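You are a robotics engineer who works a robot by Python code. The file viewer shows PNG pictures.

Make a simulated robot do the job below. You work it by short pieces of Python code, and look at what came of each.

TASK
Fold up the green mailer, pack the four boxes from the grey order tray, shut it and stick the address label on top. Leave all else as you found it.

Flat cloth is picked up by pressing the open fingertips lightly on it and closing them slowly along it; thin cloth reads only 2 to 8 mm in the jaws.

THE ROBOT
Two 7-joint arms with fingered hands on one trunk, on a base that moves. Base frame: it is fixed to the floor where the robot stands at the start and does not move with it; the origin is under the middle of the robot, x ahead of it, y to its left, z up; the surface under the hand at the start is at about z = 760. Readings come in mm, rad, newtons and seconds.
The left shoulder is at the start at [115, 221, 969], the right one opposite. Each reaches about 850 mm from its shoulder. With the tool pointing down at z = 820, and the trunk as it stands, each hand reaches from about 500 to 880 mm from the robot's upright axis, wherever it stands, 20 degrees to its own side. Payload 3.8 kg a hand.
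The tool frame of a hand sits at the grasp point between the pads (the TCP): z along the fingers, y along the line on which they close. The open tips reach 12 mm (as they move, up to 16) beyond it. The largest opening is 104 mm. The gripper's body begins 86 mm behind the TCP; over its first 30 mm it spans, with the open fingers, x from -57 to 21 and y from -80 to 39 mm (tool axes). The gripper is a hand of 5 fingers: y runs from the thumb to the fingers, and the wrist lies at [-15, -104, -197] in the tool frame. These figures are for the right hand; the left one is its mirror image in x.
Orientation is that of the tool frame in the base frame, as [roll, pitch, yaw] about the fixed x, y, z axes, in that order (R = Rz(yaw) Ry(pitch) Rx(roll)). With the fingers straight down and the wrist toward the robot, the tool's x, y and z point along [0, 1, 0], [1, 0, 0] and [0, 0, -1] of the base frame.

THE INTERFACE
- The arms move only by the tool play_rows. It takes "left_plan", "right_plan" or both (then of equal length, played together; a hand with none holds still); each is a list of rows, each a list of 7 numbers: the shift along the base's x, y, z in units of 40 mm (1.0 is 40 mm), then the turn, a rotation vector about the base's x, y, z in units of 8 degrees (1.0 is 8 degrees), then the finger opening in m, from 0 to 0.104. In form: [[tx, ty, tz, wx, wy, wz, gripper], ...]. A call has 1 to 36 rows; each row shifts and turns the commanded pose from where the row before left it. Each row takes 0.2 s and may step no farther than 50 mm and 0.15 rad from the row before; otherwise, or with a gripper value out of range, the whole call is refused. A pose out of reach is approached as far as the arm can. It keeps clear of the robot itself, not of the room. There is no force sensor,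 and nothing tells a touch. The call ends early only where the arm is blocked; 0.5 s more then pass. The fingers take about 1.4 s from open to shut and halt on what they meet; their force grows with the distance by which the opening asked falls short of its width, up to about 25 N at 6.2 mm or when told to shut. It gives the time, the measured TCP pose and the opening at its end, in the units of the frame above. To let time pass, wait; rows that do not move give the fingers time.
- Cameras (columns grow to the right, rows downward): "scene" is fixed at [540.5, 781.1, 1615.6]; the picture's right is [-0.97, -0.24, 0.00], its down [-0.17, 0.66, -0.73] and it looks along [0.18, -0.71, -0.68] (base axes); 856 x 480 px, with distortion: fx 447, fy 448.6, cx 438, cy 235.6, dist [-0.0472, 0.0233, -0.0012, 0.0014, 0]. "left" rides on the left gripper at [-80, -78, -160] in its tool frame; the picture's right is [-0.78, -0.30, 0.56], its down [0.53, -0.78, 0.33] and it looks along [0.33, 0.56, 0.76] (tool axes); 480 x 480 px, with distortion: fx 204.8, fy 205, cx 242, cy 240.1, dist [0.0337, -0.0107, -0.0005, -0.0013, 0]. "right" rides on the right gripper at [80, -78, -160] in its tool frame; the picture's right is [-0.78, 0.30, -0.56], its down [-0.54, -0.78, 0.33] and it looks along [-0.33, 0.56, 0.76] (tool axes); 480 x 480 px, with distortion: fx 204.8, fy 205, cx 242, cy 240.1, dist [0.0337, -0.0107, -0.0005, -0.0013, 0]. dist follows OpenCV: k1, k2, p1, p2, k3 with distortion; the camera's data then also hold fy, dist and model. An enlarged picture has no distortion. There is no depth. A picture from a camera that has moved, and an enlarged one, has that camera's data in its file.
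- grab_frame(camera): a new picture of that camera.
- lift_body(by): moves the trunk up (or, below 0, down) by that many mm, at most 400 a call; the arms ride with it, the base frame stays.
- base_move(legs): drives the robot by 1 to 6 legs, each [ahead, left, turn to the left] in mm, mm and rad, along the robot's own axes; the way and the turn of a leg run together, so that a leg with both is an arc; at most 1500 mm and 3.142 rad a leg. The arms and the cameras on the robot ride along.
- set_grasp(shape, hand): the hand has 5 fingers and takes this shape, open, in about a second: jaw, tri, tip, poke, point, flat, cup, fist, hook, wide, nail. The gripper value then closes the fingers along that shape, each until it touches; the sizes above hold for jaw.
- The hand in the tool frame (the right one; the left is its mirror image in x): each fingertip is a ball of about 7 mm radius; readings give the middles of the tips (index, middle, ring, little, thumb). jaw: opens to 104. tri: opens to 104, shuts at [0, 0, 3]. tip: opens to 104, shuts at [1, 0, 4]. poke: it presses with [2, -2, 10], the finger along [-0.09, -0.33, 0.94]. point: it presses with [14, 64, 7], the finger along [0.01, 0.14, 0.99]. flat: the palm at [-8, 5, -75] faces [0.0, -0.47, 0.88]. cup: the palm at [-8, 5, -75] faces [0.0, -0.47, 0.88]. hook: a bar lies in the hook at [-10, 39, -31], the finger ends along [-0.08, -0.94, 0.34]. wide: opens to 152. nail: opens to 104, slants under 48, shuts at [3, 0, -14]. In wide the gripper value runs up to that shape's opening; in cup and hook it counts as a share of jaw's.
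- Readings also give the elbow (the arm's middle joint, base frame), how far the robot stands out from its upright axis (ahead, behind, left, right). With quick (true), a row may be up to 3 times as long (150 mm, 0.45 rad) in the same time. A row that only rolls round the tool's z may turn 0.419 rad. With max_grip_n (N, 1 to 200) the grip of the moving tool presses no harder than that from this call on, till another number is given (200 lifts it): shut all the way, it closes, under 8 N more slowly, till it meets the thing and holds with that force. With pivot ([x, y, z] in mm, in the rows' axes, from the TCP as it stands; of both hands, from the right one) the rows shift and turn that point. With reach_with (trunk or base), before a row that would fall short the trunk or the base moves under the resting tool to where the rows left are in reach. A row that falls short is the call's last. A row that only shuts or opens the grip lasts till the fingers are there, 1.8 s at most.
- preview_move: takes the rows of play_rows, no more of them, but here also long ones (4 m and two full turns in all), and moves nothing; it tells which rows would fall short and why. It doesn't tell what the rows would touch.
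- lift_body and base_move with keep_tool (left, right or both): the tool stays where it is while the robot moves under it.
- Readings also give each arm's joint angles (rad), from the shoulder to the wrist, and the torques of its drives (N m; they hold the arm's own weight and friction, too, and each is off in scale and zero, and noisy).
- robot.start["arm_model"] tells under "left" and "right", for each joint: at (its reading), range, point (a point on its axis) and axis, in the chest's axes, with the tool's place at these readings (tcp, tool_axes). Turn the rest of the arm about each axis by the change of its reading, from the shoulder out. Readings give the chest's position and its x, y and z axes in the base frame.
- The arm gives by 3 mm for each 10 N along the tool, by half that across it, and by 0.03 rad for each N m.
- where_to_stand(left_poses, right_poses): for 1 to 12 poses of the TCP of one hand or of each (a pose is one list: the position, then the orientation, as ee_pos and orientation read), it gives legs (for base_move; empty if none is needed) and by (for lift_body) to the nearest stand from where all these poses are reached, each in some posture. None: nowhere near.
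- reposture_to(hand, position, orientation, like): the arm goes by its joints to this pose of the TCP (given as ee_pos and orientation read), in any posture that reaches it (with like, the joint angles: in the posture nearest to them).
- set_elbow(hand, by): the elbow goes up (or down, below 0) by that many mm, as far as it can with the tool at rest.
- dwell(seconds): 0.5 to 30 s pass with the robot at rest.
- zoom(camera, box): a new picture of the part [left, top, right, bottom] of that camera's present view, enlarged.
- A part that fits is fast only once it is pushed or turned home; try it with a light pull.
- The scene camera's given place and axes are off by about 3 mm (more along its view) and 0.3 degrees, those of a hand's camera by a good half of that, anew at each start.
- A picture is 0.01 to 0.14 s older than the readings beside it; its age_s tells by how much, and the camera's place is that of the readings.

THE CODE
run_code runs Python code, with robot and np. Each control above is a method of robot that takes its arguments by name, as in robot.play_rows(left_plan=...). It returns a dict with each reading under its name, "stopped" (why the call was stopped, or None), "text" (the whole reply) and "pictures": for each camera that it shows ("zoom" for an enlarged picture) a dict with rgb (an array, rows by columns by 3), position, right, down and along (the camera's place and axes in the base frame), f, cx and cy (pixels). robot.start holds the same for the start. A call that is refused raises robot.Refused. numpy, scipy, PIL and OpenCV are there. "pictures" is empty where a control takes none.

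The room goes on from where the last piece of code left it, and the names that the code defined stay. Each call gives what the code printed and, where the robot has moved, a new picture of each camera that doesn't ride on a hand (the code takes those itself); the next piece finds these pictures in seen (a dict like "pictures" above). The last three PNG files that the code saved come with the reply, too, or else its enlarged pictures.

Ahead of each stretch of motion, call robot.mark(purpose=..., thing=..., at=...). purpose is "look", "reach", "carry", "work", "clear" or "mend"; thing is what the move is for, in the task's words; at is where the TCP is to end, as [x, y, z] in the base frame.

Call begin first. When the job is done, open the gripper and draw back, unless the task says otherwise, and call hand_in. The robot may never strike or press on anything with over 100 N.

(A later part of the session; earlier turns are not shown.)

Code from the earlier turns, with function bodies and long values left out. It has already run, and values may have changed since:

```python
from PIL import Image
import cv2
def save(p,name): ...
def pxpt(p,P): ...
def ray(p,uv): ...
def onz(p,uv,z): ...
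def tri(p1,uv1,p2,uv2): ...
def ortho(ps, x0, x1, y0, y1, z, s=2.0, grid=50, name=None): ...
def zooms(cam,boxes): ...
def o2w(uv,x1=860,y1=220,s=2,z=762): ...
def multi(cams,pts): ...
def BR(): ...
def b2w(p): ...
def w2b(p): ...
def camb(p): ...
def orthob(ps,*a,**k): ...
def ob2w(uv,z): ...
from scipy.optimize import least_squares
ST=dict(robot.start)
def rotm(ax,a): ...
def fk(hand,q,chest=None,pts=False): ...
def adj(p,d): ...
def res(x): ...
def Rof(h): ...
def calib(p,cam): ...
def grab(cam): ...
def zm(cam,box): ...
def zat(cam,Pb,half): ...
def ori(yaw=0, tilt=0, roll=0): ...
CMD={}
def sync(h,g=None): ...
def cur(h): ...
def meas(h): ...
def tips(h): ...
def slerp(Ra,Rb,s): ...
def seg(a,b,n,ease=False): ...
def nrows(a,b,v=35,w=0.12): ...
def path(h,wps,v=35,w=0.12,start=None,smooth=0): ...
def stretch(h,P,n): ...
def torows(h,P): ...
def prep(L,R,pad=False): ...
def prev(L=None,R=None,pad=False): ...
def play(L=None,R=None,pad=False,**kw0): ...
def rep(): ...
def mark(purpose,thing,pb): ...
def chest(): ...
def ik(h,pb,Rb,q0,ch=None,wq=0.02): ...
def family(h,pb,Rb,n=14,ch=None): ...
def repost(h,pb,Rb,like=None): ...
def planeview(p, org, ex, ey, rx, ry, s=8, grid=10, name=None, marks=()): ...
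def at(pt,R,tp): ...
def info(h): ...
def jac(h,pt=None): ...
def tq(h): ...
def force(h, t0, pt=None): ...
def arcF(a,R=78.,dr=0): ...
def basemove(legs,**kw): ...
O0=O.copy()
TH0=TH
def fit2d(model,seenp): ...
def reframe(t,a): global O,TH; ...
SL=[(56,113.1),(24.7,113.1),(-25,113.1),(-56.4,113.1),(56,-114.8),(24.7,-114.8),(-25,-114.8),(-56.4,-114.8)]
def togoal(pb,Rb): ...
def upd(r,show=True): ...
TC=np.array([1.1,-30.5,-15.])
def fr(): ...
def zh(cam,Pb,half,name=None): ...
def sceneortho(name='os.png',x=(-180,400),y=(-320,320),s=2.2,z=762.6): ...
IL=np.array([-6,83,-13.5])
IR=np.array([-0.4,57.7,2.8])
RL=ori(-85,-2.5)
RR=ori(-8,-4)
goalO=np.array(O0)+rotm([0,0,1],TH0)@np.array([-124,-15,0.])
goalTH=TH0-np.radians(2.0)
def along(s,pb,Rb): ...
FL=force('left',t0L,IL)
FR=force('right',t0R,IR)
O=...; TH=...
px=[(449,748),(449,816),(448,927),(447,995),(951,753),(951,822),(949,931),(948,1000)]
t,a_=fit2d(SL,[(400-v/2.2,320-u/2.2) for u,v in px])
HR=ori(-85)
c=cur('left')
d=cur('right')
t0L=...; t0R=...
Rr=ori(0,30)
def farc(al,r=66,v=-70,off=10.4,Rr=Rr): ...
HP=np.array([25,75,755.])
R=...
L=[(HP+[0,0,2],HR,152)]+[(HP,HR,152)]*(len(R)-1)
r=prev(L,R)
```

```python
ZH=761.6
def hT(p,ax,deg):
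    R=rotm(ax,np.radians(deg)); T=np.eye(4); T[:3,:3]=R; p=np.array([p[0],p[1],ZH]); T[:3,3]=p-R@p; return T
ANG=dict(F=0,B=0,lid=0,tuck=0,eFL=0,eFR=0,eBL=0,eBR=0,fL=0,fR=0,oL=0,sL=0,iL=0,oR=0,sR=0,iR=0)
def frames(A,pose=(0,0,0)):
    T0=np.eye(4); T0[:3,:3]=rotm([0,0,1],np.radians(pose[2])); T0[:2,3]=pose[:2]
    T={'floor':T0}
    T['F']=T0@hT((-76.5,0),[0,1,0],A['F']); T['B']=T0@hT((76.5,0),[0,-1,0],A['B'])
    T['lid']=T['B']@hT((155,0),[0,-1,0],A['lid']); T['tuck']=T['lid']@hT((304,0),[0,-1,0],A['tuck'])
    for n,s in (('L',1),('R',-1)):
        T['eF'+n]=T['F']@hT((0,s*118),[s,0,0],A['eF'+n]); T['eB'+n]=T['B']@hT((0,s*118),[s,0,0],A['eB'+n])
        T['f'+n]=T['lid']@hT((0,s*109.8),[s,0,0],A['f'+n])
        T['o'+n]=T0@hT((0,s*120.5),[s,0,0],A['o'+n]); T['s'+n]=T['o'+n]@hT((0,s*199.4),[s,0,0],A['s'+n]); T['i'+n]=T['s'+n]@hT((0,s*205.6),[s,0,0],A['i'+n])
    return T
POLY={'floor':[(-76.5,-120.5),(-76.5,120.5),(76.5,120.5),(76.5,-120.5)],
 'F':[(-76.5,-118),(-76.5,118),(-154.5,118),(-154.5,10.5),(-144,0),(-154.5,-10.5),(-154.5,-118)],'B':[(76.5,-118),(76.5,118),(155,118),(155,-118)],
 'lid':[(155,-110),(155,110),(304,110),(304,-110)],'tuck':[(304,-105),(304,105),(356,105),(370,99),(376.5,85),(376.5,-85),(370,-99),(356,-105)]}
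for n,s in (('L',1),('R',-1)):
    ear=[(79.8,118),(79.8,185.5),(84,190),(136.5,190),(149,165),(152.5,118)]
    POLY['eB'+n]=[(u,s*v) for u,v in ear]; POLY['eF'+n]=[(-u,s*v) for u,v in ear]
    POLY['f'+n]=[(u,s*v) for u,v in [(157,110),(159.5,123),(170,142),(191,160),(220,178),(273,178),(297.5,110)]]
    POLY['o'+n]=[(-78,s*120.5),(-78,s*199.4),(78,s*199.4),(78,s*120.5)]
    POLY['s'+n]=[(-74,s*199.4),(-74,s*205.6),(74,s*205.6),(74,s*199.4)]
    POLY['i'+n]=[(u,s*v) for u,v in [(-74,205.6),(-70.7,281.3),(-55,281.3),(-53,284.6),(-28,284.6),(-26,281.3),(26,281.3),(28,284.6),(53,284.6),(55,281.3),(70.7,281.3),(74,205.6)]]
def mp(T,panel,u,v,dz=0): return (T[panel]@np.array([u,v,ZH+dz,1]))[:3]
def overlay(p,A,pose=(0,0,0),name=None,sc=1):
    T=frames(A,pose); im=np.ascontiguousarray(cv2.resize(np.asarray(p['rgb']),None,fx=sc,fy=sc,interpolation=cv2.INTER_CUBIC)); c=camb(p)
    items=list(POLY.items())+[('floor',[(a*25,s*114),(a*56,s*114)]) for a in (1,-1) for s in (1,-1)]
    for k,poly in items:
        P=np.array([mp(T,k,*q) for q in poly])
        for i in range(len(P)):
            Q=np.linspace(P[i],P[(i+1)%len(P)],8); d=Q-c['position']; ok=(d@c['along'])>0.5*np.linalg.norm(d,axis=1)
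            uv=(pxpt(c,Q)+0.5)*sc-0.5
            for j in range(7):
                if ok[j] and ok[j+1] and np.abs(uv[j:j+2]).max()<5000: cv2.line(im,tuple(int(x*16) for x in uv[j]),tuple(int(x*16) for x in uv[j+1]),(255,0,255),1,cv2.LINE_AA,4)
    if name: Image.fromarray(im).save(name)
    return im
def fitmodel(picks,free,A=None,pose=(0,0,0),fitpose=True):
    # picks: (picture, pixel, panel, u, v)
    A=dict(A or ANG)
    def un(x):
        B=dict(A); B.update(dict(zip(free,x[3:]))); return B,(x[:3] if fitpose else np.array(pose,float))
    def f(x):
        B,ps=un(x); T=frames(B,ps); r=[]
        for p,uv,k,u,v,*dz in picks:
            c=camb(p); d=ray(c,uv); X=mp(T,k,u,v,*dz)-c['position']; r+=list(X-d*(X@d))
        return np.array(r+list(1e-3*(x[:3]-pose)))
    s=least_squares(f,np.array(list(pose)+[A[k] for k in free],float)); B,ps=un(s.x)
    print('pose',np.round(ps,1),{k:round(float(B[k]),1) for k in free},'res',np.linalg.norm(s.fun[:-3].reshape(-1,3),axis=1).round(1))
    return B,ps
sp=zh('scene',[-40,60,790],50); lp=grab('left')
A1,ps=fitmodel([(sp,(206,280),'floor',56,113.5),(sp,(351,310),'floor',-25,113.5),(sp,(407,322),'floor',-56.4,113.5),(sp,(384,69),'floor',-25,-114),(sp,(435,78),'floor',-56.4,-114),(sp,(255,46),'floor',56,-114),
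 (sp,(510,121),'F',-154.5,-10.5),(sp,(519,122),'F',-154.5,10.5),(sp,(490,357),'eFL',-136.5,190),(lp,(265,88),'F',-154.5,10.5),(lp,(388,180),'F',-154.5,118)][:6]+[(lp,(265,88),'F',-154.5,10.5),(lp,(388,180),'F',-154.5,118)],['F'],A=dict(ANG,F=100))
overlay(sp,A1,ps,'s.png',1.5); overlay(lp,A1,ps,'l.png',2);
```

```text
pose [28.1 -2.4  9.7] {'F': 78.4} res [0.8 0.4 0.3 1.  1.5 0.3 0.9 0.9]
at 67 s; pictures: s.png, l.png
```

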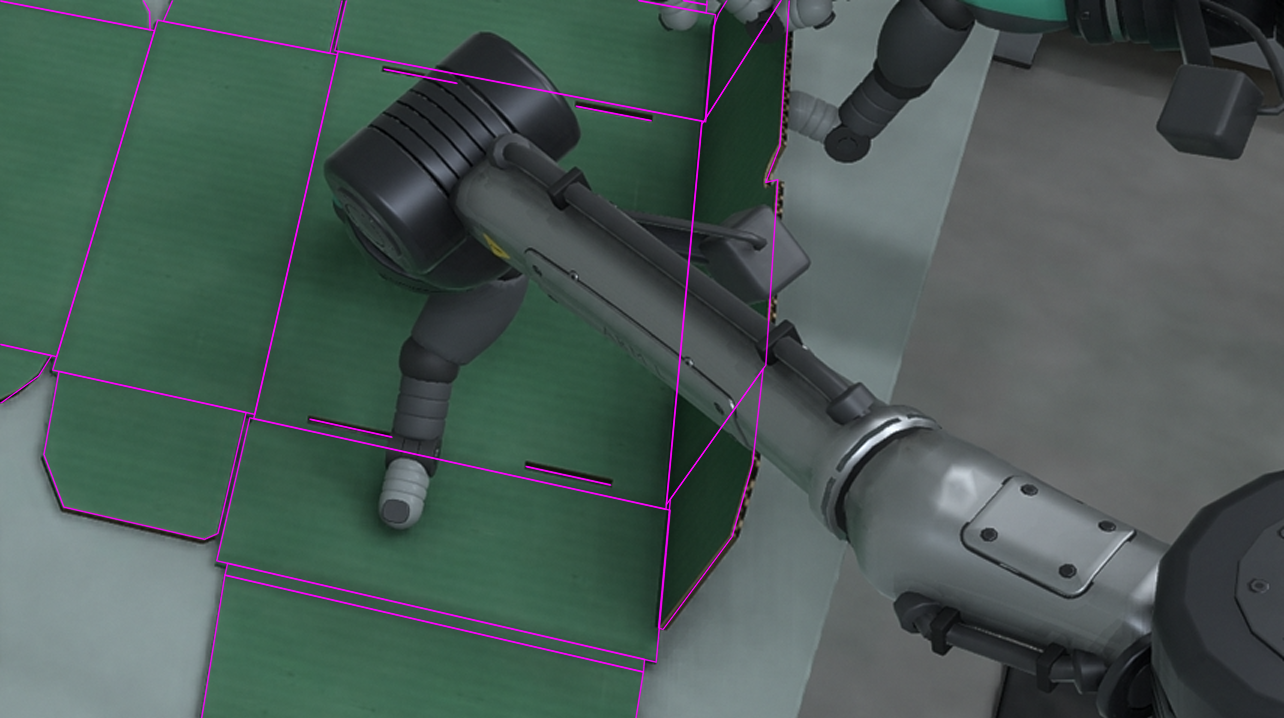

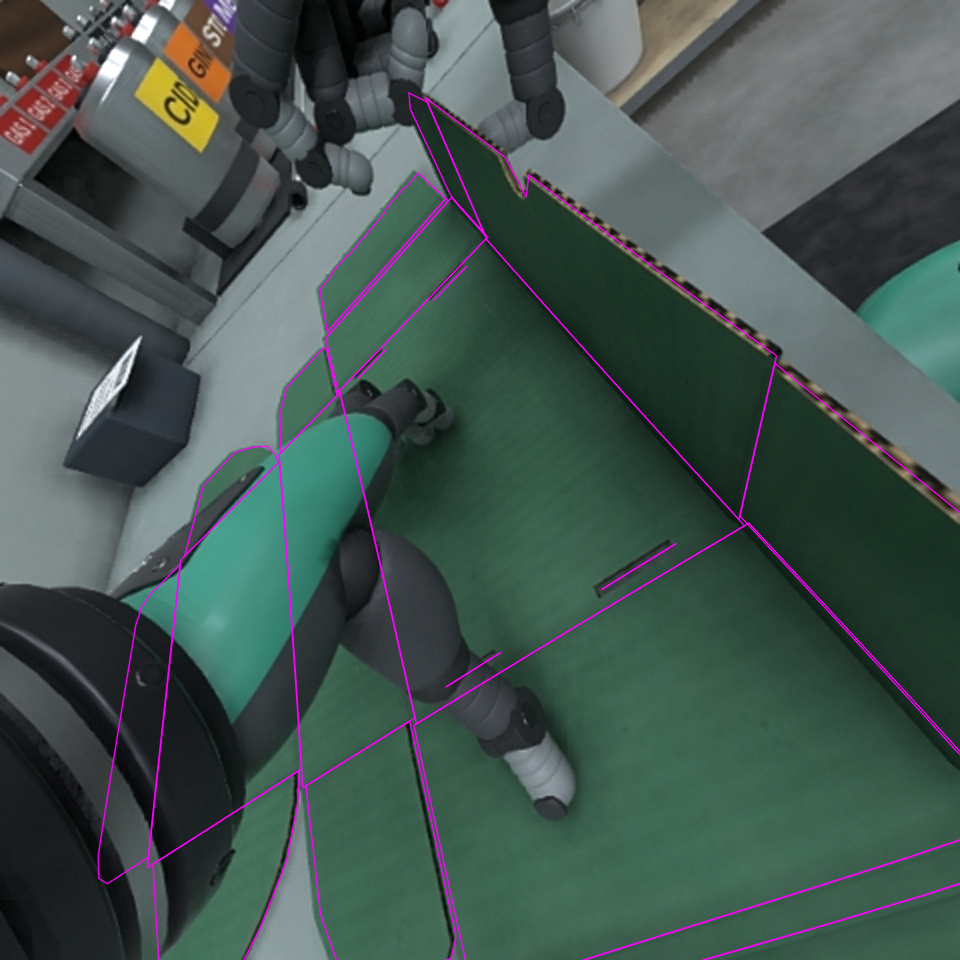

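```python
reframe(ps[:2],np.radians(ps[2])); print(tips('right').round(1),tips('left').round(1))
c=cur('left'); d=cur('right'); Rr=d[1]; v0=(d[0]+Rr@TC)[1]
Lp=(c[0]+[0,0,-7.5],c[1],152)
play([(c[0]+[0,0,-4],c[1],152),Lp]); print(force('left',t0L).round(1),ST['left_fingertips'])
R=[farc(a,v=v0,Rr=Rr,r=65) for a in (90,101,111,119,122)]
mark('work','front wall of the green mailer',R[-1][0])
play(None,R); tR1=tq('right'); print(tR1,tips('right').round(1))
sp=zh('scene',[-40,60,790],50); lp=grab('left')
overlay(sp,dict(ANG,F=118),name='s.png',sc=1.5); overlay(lp,dict(ANG,F=118),name='l.png',sc=2);
```

```text
frame [ 393.  -249.7    0. ] -4.04 edge [array([-154.,   35.,  760.]), array([-106.,  331.,  760.])]
[[ -49.2  -58.2  855.1]
 [ -96.5  -62.   866.8]
 [-104.6  -75.9  872.3]
 [-111.1  -86.1  878.5]
 [-101.   -51.1  826. ]] [[ -1.   -4.2 771.8]
 [ 15.1  -6.5 770.6]
 [ 32.7  -8.3 774.4]
 [ 51.5  -2.8 794.8]
 [ 17.8 159.8 770.4]]
t 68.0
  left [ 10.7  77.  754.4] err [0.7 0.2 6.9] [-1.2 -0.5  0.5] w 151.5 q [ 1.35  0.54 -1.42  1.3   1.8  -0.99 -1.02] elbow [-204.  408.  998.]
  right [-68.5 -57.1 828.4] err [-3.2  1.4 -0.7] [-0.3  0.1 -0.1] w 46.3 q [ 0.74  0.81 -1.19  2.31 -0.35 -1.47  1.39] elbow [-382. -340.  918.]
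[ 1.1 -0.2 14.3] [[-6.1, 81.8, -14.2], [9.7, 82.7, -13.4], [27.8, 83.5, -16.5], [46.3, 76.8, -36.9], [0.1, -83.8, -15.1]]
t 69.4
  left [ 10.4  76.9 754.5] err [0.3 0.1 7. ] [-1.  -0.4  0.3] w 151.5 q [ 1.35  0.54 -1.42  1.3   1.8  -0.99 -1.02] elbow [-199.  402.  998.]
  right [-20.9 -57.5 825.8] err [-3.2  1.1  0.9] [-0.3  0.1 -0.2] w 45.7 q [ 0.79  0.74 -1.14  2.16 -0.28 -1.38  1.35] elbow [-366. -330.  914.]
[13.74  1.17  6.12  4.45 -1.04  0.6   0.11] [[ -2.  -58.4 852.9]
 [-49.3 -62.  864.5]
 [-57.4 -75.9 870. ]
 [-63.9 -86.1 876.2]
 [-53.7 -51.  823.8]]
at 69 s; pictures: scene, s.png, l.png
```

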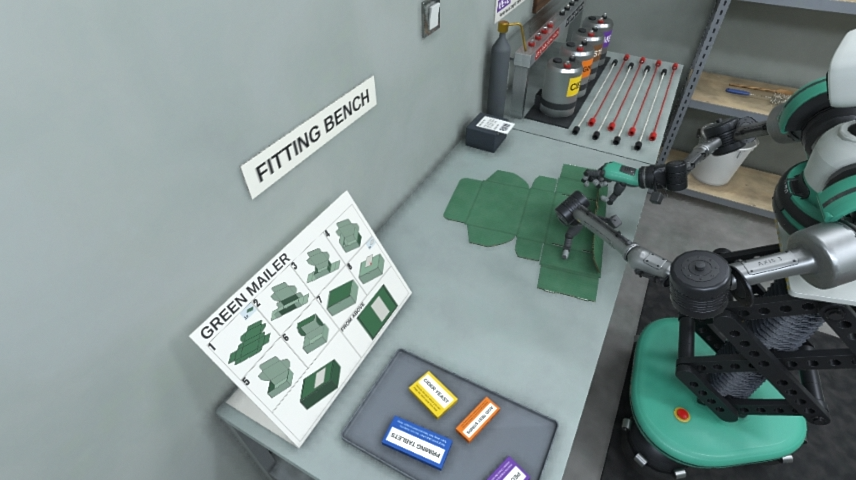

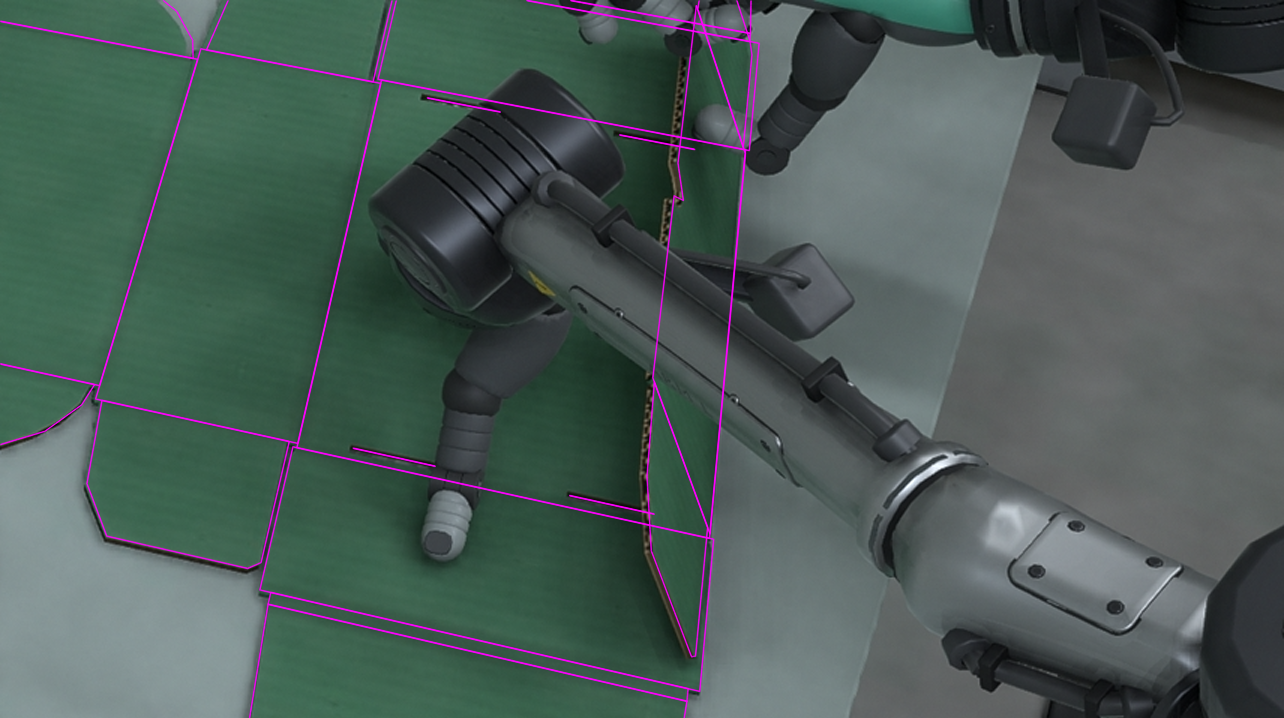

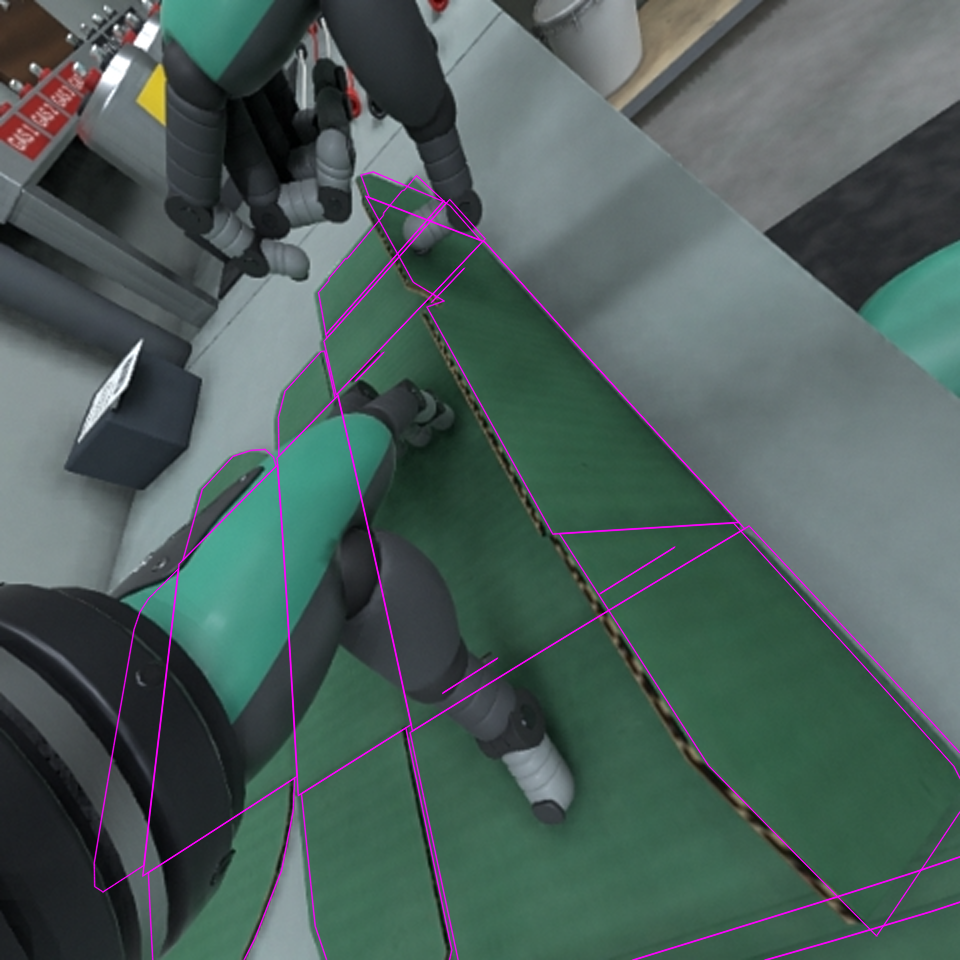

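```python
R=[farc(a,v=v0,Rr=Rr,r=66) for a in (112,98,84,74)]
mark('clear','front wall of the green mailer',R[-1][0])
play(None,R); print(tq('right'),tips('right').round(1))
sp=zh('scene',[-40,60,790],50); lp=grab('left')
overlay(sp,dict(ANG,F=90),name='s.png',sc=1.5); overlay(lp,dict(ANG,F=90),name='l.png',sc=2);
```

```text
t 70.7
  left [ 10.8  76.9 754.6] err [0.7 0.1 7.1] [-1.2 -0.5  0.3] w 151.4 q [ 1.35  0.54 -1.42  1.29  1.8  -0.99 -1.02] elbow [-204.  404. 1001.]
  right [-73.6 -56.4 825.8] err [-2.1  2.2  1. ] [-0.3  0.1 -0.2] w 46.3 q [ 0.72  0.81 -1.19  2.32 -0.37 -1.47  1.4 ] elbow [-389. -344.  919.]
[ 1.104e+01  1.090e+00  5.090e+00  4.800e+00 -7.600e-01  1.500e-01
 -1.000e-02] [[ -54.7  -57.3  852.9]
 [-102.   -60.9  864.5]
 [-110.1  -74.8  870. ]
 [-116.7  -85.   876.2]
 [-107.4  -49.6  823.5]]
at 71 s; pictures: scene, s.png, l.png
```

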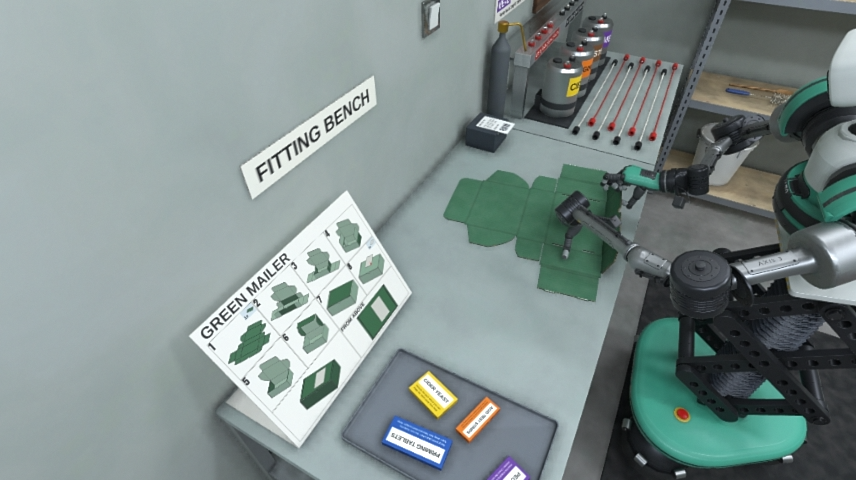

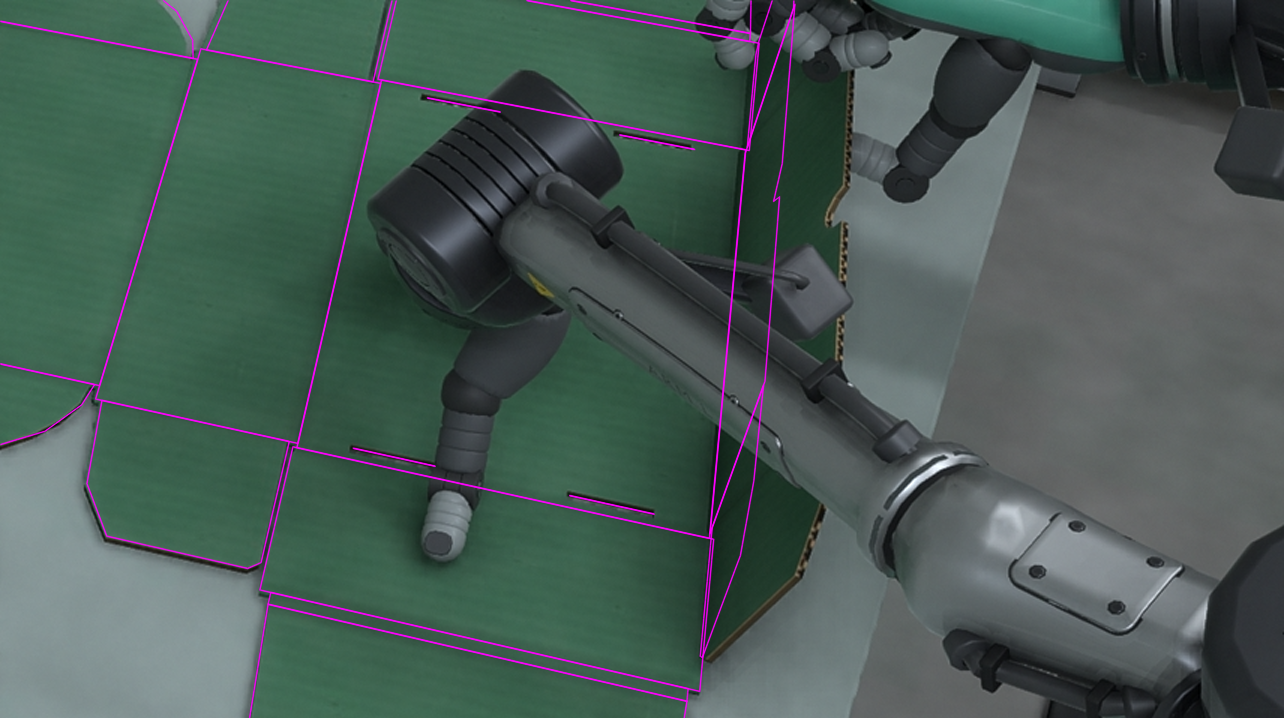

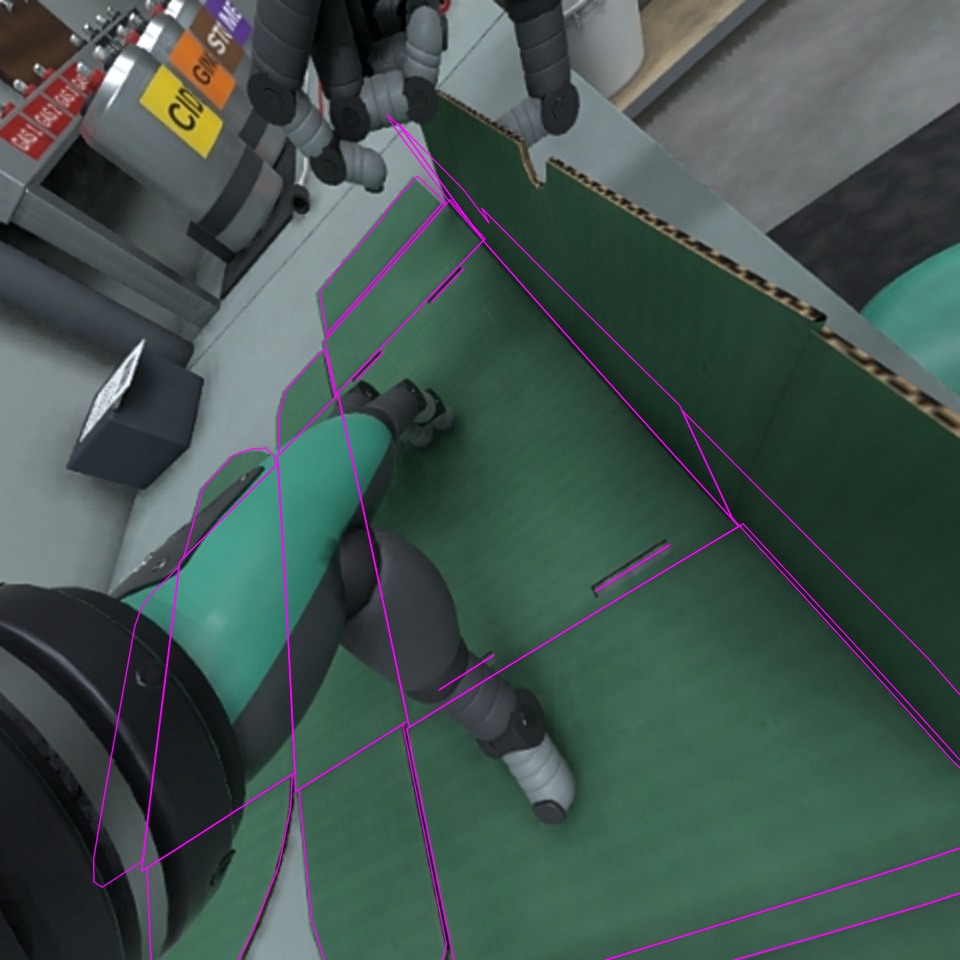

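```python
R=[farc(a,v=v0,Rr=Rr,r=66) for a in (63,52)]
play(None,R); print(tq('right'),tips('right').round(1))
sp=zh('scene',[-40,60,790],50); lp=grab('left')
overlay(sp,dict(ANG,F=60),name='s.png',sc=1.5); overlay(lp,dict(ANG,F=60),name='l.png',sc=2);
```

```text
t 71.5
  left [ 10.6  76.8 754.6] err [0.5 0.  7.1] [-1.1 -0.5  0.2] w 151.5 q [ 1.35  0.53 -1.42  1.29  1.8  -0.99 -1.02] elbow [-204.  404. 1001.]
  right [-96.  -57.1 810.4] err [-3.9  1.4  0.5] [-0.3  0.1 -0.2] w 46.3 q [ 0.66  0.83 -1.23  2.34 -0.45 -1.48  1.43] elbow [-405. -342.  916.]
[ 1.011e+01  1.880e+00  4.770e+00  5.700e+00 -7.200e-01  2.800e-01
 -1.000e-02] [[ -77.1  -58.1  837.5]
 [-124.4  -61.7  849.1]
 [-132.6  -75.5  854.6]
 [-139.1  -85.7  860.8]
 [-129.8  -50.4  808.1]]
at 72 s; pictures: scene, s.png, l.png
```

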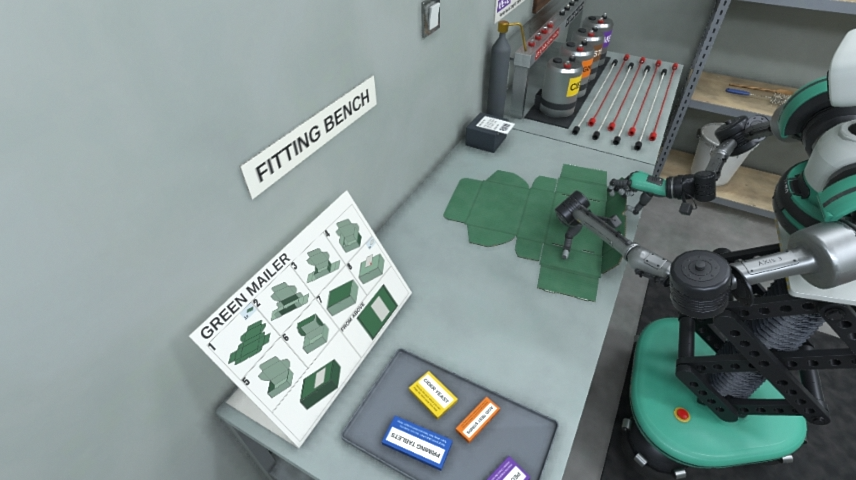

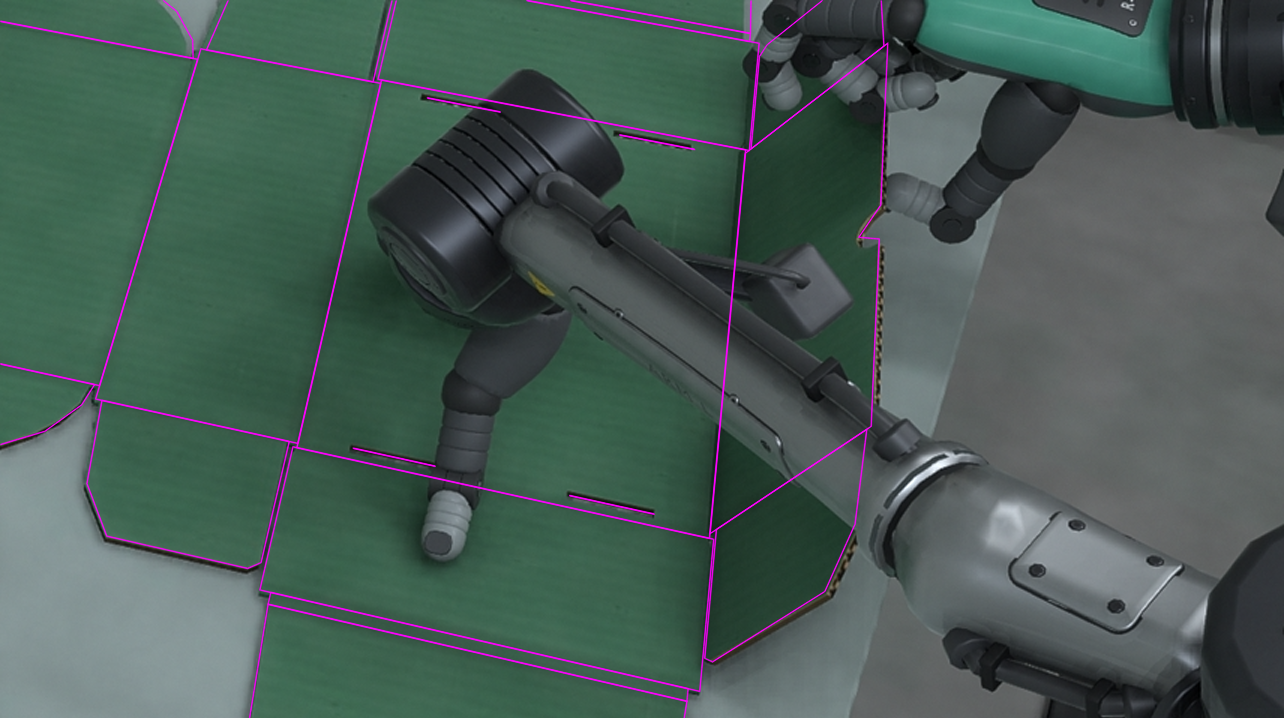

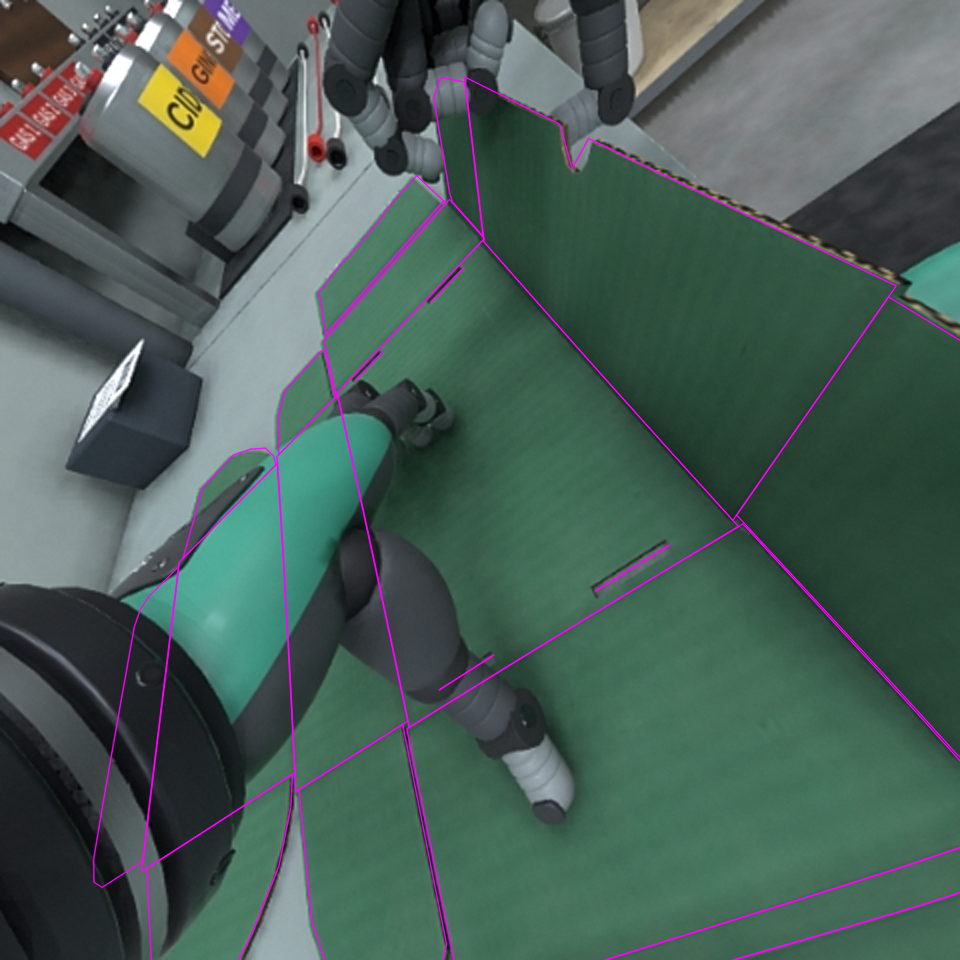

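```python
R=[farc(a,v=v0,Rr=Rr,r=66) for a in (68,86,104,120,134,144,150,150)]
r=prev(None,R)
mark('work','front wall of the green mailer',R[-1][0])
play(None,R); print(tq('right'),tips('right').round(1))
sp=zh('scene',[-40,60,790],50); overlay(sp,dict(ANG,F=148),name='s0.png',sc=1.5)
R=[farc(a,v=v0,Rr=Rr,r=66) for a in (138,120,100,82,66)]
play(None,R); print(tq('right'),tips('right').round(1))
sp=zh('scene',[-40,60,790],50); lp=grab('left')
overlay(sp,dict(ANG,F=80),name='s.png',sc=1.5); overlay(lp,dict(ANG,F=80),name='l.png',sc=2);
```

```text
preview 8 rows: every row is in reach
right fingertips at the last pose, as now bent (base frame): [[419.0, -314.0, 825.0], [372.0, -312.0, 837.0], [362.0, -326.0, 843.0], [355.0, -336.0, 848.0], [367.0, -301.0, 796.0]]
t 73.6
  left [ 10.6  77.1 754.5] err [0.6 0.3 7. ] [-1.1 -0.5  0.6] w 151.5 q [ 1.35  0.54 -1.42  1.3   1.8  -0.99 -1.01] elbow [-206.  404. 1001.]
  right [  4.8 -58.5 811.5] err [-3.9  0.1  5.2] [-0.1  0.2 -0.1] w 45.5 q [ 0.82  0.7  -1.15  2.05 -0.27 -1.31  1.36] elbow [-357. -318.  914.]
[12.68  1.77  5.36  1.83 -0.56  0.55  0.06] [[ 23.7 -59.4 838.5]
 [-23.5 -63.2 850.3]
 [-31.6 -77.1 855.8]
 [-38.1 -87.3 861.9]
 [-27.3 -52.9 809.9]]
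t 75.1
  left [ 11.6  76.1 754.8] err [ 1.6 -0.7  7.3] [-1.  -0.5  0.8] w 151.4 q [ 1.35  0.54 -1.42  1.3   1.8  -0.99 -1.01] elbow [-202.  405. 1006.]
  right [-81.  -57.9 820.9] err [-1.4  0.6  0.6] [-0.2 -0.  -0. ] w 45.0 q [ 0.7   0.82 -1.2   2.33 -0.39 -1.47  1.41] elbow [-396. -343.  917.]
[ 9.84  1.71  4.92  4.99 -0.73  0.32  0.05] [[ -62.1  -58.8  848. ]
 [-109.4  -62.6  859.6]
 [-117.5  -76.5  865.1]
 [-124.   -86.7  871.2]
 [-113.6  -51.3  817.5]]
at 75 s; pictures: scene, s0.png, s.png, l.png
```

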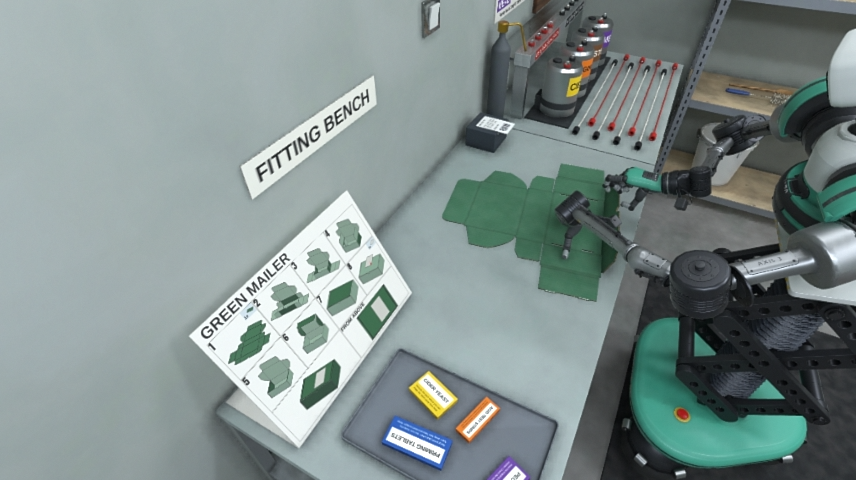

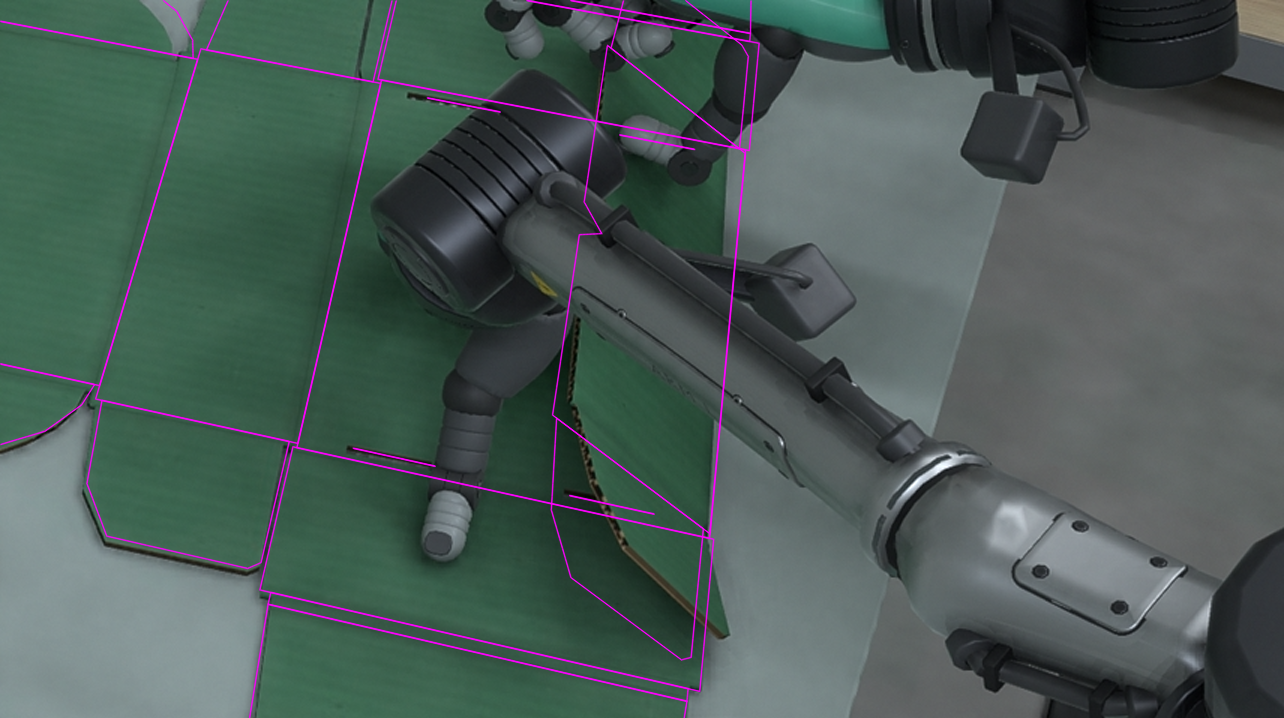

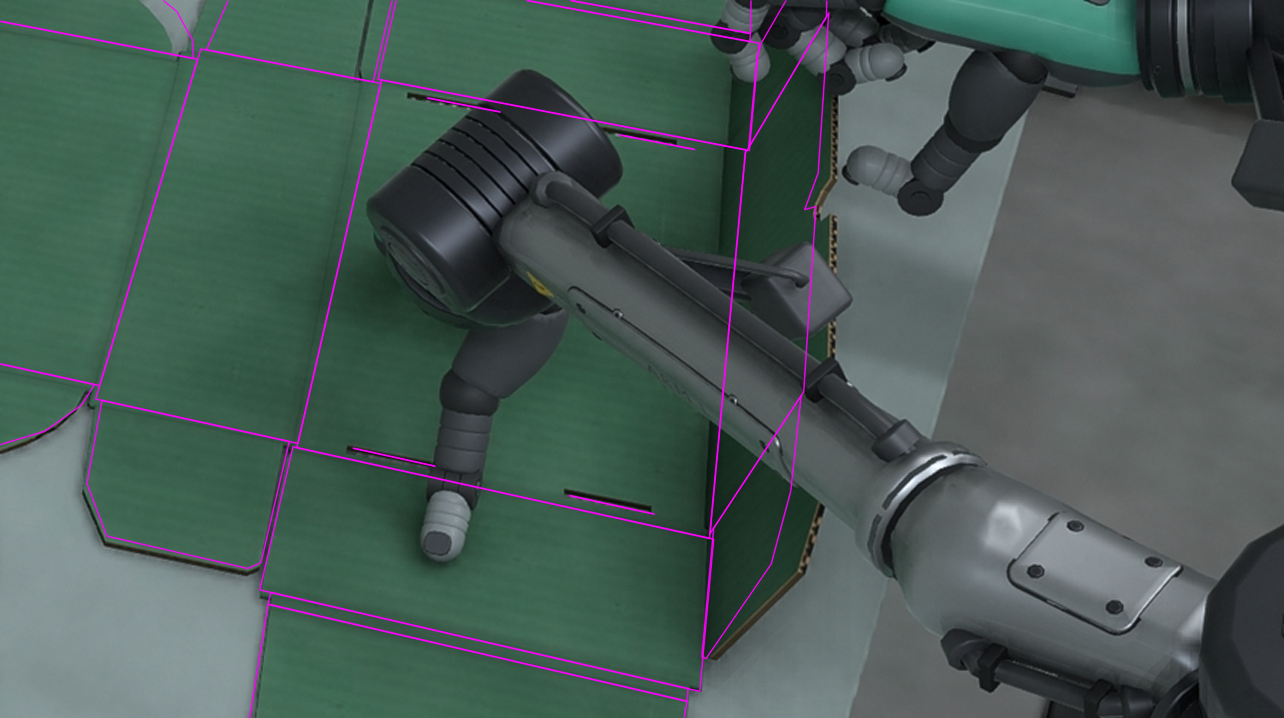

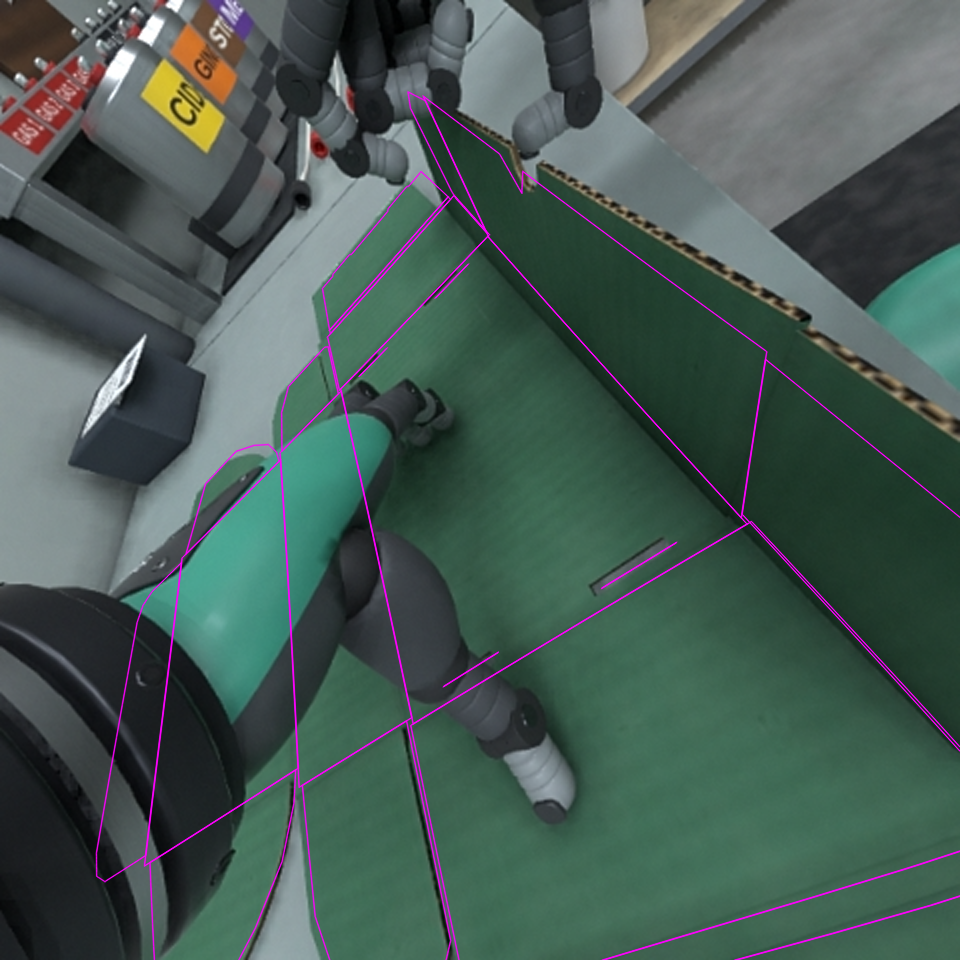

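```python
def up(uv,sc): return ((uv[0]+0.5)/sc-0.5,(uv[1]+0.5)/sc-0.5)
S=lambda *uv: up(uv,1.5); Lp_=lambda *uv: up(uv,2)
A1,ps=fitmodel([(sp,S(348,448),'floor',56,113.5),(sp,S(566,492),'floor',-25,113.5),(sp,S(651,509),'floor',-56.4,113.5),(sp,S(408,95),'floor',56,-114),(sp,S(677,142),'floor',-56.4,-114),
 (sp,S(833,177),'F',-154.5,-10.5),(sp,S(833,216),'F',-154.5,10.5),(lp,Lp_(540,163),'F',-154.5,10.5),(lp,Lp_(808,320),'F',-154.5,118),(sp,S(803,573),'eFL',-136.5,190)],['F','eFL'],A=dict(ANG,F=75))
ANG.update(A1)
# the deepest fold, from where the thumb was
for al in (136,139,142,145):
    a=np.radians(al); c=np.array([-27.3,809.9])-np.array([-76.5+ps[0]+0.9*2,761.6]); print(al,(c@[-np.sin(a),-np.cos(a)]).round(1))
```

```text
pose [4.7 0.1 1.4] {'F': 71.4, 'eFL': -2.3} res [0.3 0.7 0.5 0.7 0.8 0.4 1.6 0.9 0.9 0.1]
136 5.1
139 8.4
142 11.8
145 15.1
at 75 s; pictures: none, as the robot has not moved
```

```python
reframe(ps[:2],np.radians(ps[2]))
IC=np.array([0.8,29.8,-13.5])
def iarc(al,r,tilt,v=-52,off=9.3):
    a=np.radians(al); Q=ori(0,tilt); c=np.array([-76.5-r*np.cos(a)+off*np.sin(a),v,761.6+r*np.sin(a)+off*np.cos(a)]); return (at(c,Q,IC),Q,46)
c=cur('left')
R=[iarc(85,78,24),iarc(75,72,17),iarc(65,70,13),iarc(55,68,11),iarc(46,66,10),iarc(38,65,9),iarc(31,64,8),iarc(24,63,8),iarc(17,62,8),iarc(11,62,8),iarc(5,62,8),iarc(1,62,8),iarc(0,62,8,off=8.3)]
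Lw=path('left',[(c[0]+[0,4,40],None,152),([25,170,880],ori(-85,10),152),([30,300,905],ori(-80,25),152)],v=40,smooth=1)
L=[c]*4+[(c[0]+[0,0,10],c[1],152)]+Lw
r=prev(L,R,pad=True)
mark('work','front wall of the green mailer',R[-1][0])
if 'fall short' not in r['text']:
    play(L,R,pad=True); print(tips('right')[[0,4]].round(1))
    mark('reach','back wall of the green mailer',[100,250,850])
    r=upd(robot.set_grasp(shape='flat',hand='left'),show=False); rep(); print(ST['left_fingertips'])
    sp=zh('scene',[60,60,800],70,'s.png'); lp=grab('left'); save(lp,'l.png'); rp=grab('right'); save(rp,'r.png')
```

```text
frame [ 397.6 -249.9    0. ] -2.6 edge [array([-158.,   39.,  760.]), array([-103.,  334.,  760.])]
preview 15 rows: every row is in reach
left fingertips at the last pose, as now bent (base frame): [[448.0, -21.0, 942.0], [465.0, -21.0, 942.0], [482.0, -16.0, 945.0], [498.0, 0.0, 961.0], [434.0, 129.0, 872.0]]
right fingertips at the last pose, as now bent (base frame): [[260.0, -297.0, 763.0], [222.0, -305.0, 791.0], [217.0, -320.0, 798.0], [214.0, -331.0, 805.0], [200.0, -294.0, 754.0]]
Traceback (most recent call last):
  File "code46", line 13, in <module>
    play(L,R,pad=True); print(tips('right')[[0,4]].round(1))
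    ~~~~^^^^^^^^^^^^^^
  File "code10", line 65, in play
    r=robot.play_rows(**kw); upd(r,show=False)
Refused: row 1 steps farther than a row can; nothing moved
at 75 s; pictures: scene
```

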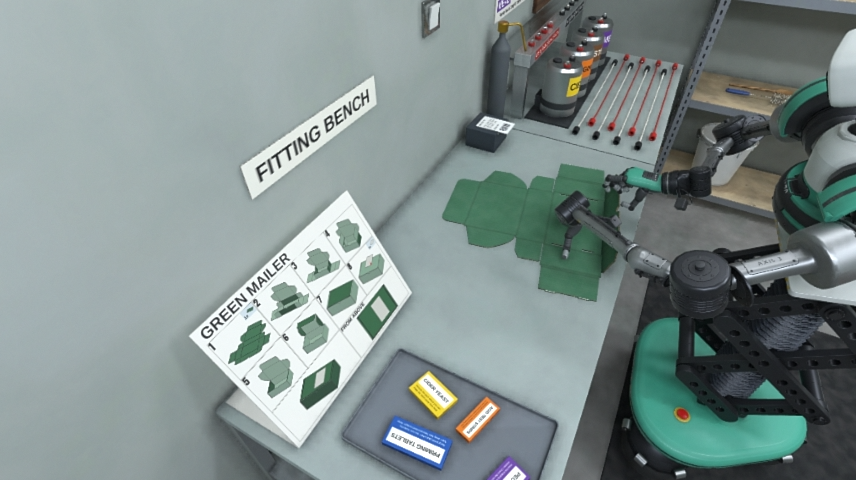

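```python
_prep=prep
def prep(L,R,pad=False):
    L,R=_prep(L,R,pad); n=len(L or R); a={'left':cur('left'),'right':cur('right')}; o={'left':[],'right':[]}
    for i in range(n):
        k=max([nrows(a[h],P[i],48,0.145) for h,P in (('left',L),('right',R)) if P])
        for h,P in (('left',L),('right',R)):
            if P: o[h]+=seg(a[h],P[i],k); a[h]=P[i]
    return (o['left'] or None),(o['right'] or None)
def iarc(al,r,tilt,v=-52,off=9.3,yaw=-6):
    a=np.radians(al); Q=ori(yaw,tilt); c=np.array([-76.5-r*np.cos(a)+off*np.sin(a),v,761.6+r*np.sin(a)+off*np.cos(a)]); return (at(c,Q,IC),Q,46)
R=[iarc(85,78,24,yaw=-9),iarc(75,72,17),iarc(65,70,13),iarc(55,68,11),iarc(46,66,10),iarc(38,65,9),iarc(31,64,8),iarc(24,63,8),iarc(17,62,8),iarc(11,62,8),iarc(5,62,8),iarc(1,62,8),iarc(0,62,8,off=8.3)]
play(L,R,pad=True); print(tips('right')[[0,4]].round(1))
mark('reach','back wall of the green mailer',[100,250,850])
r=upd(robot.set_grasp(shape='flat',hand='left'),show=False); CMD['left'][2]=0.104; rep(); print(ST['left_fingertips'])
sp=zh('scene',[60,60,800],70,'s.png'); lp=grab('left'); save(lp,'l.png'); rp=grab('right'); save(rp,'r.png')
```

```text
t 78.5
  left [ 27.5 301.6 900.9] err [-2.5  1.6 -4.1] [-0.2 -0.2  0.4] w 151.1 q [ 1.2   1.2  -1.06  1.48  2.42 -1.09 -1.35] elbow [-310.  560. 1047.]
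  right [-166.3  -48.9  753.2] err [-0.2  1.   0.8] [-0.2 -0.1  0. ] w 44.4 q [ 0.63  0.92 -1.2   2.4  -0.05 -1.44  1.35] elbow [-430. -355.  928.]
[[-138.7  -49.5  771.4]
 [-198.1  -44.5  762.4]]
t 79.4
  left [ 26.9 300.  899.8] err [-3.1  0.  -5.2] [-0.1 -0.   0.6] w 96.0 q [ 1.2   1.2  -1.06  1.48  2.42 -1.09 -1.35] elbow [-310.  560. 1047.]
  right [-166.1  -51.   753.6] err [-0.  -1.1  1.2] [-0.4 -0.1 -0.1] w 44.6 q [ 0.63  0.92 -1.2   2.4  -0.05 -1.44  1.35] elbow [-430. -350.  927.]
[[-12.2, 95.6, -23.9], [11.1, 103.6, -17.0], [31.4, 94.4, -22.5], [54.2, 75.8, -35.0], [-53.5, 50.8, -46.6]]
at 79 s; pictures: scene, s.png, l.png, r.png
```

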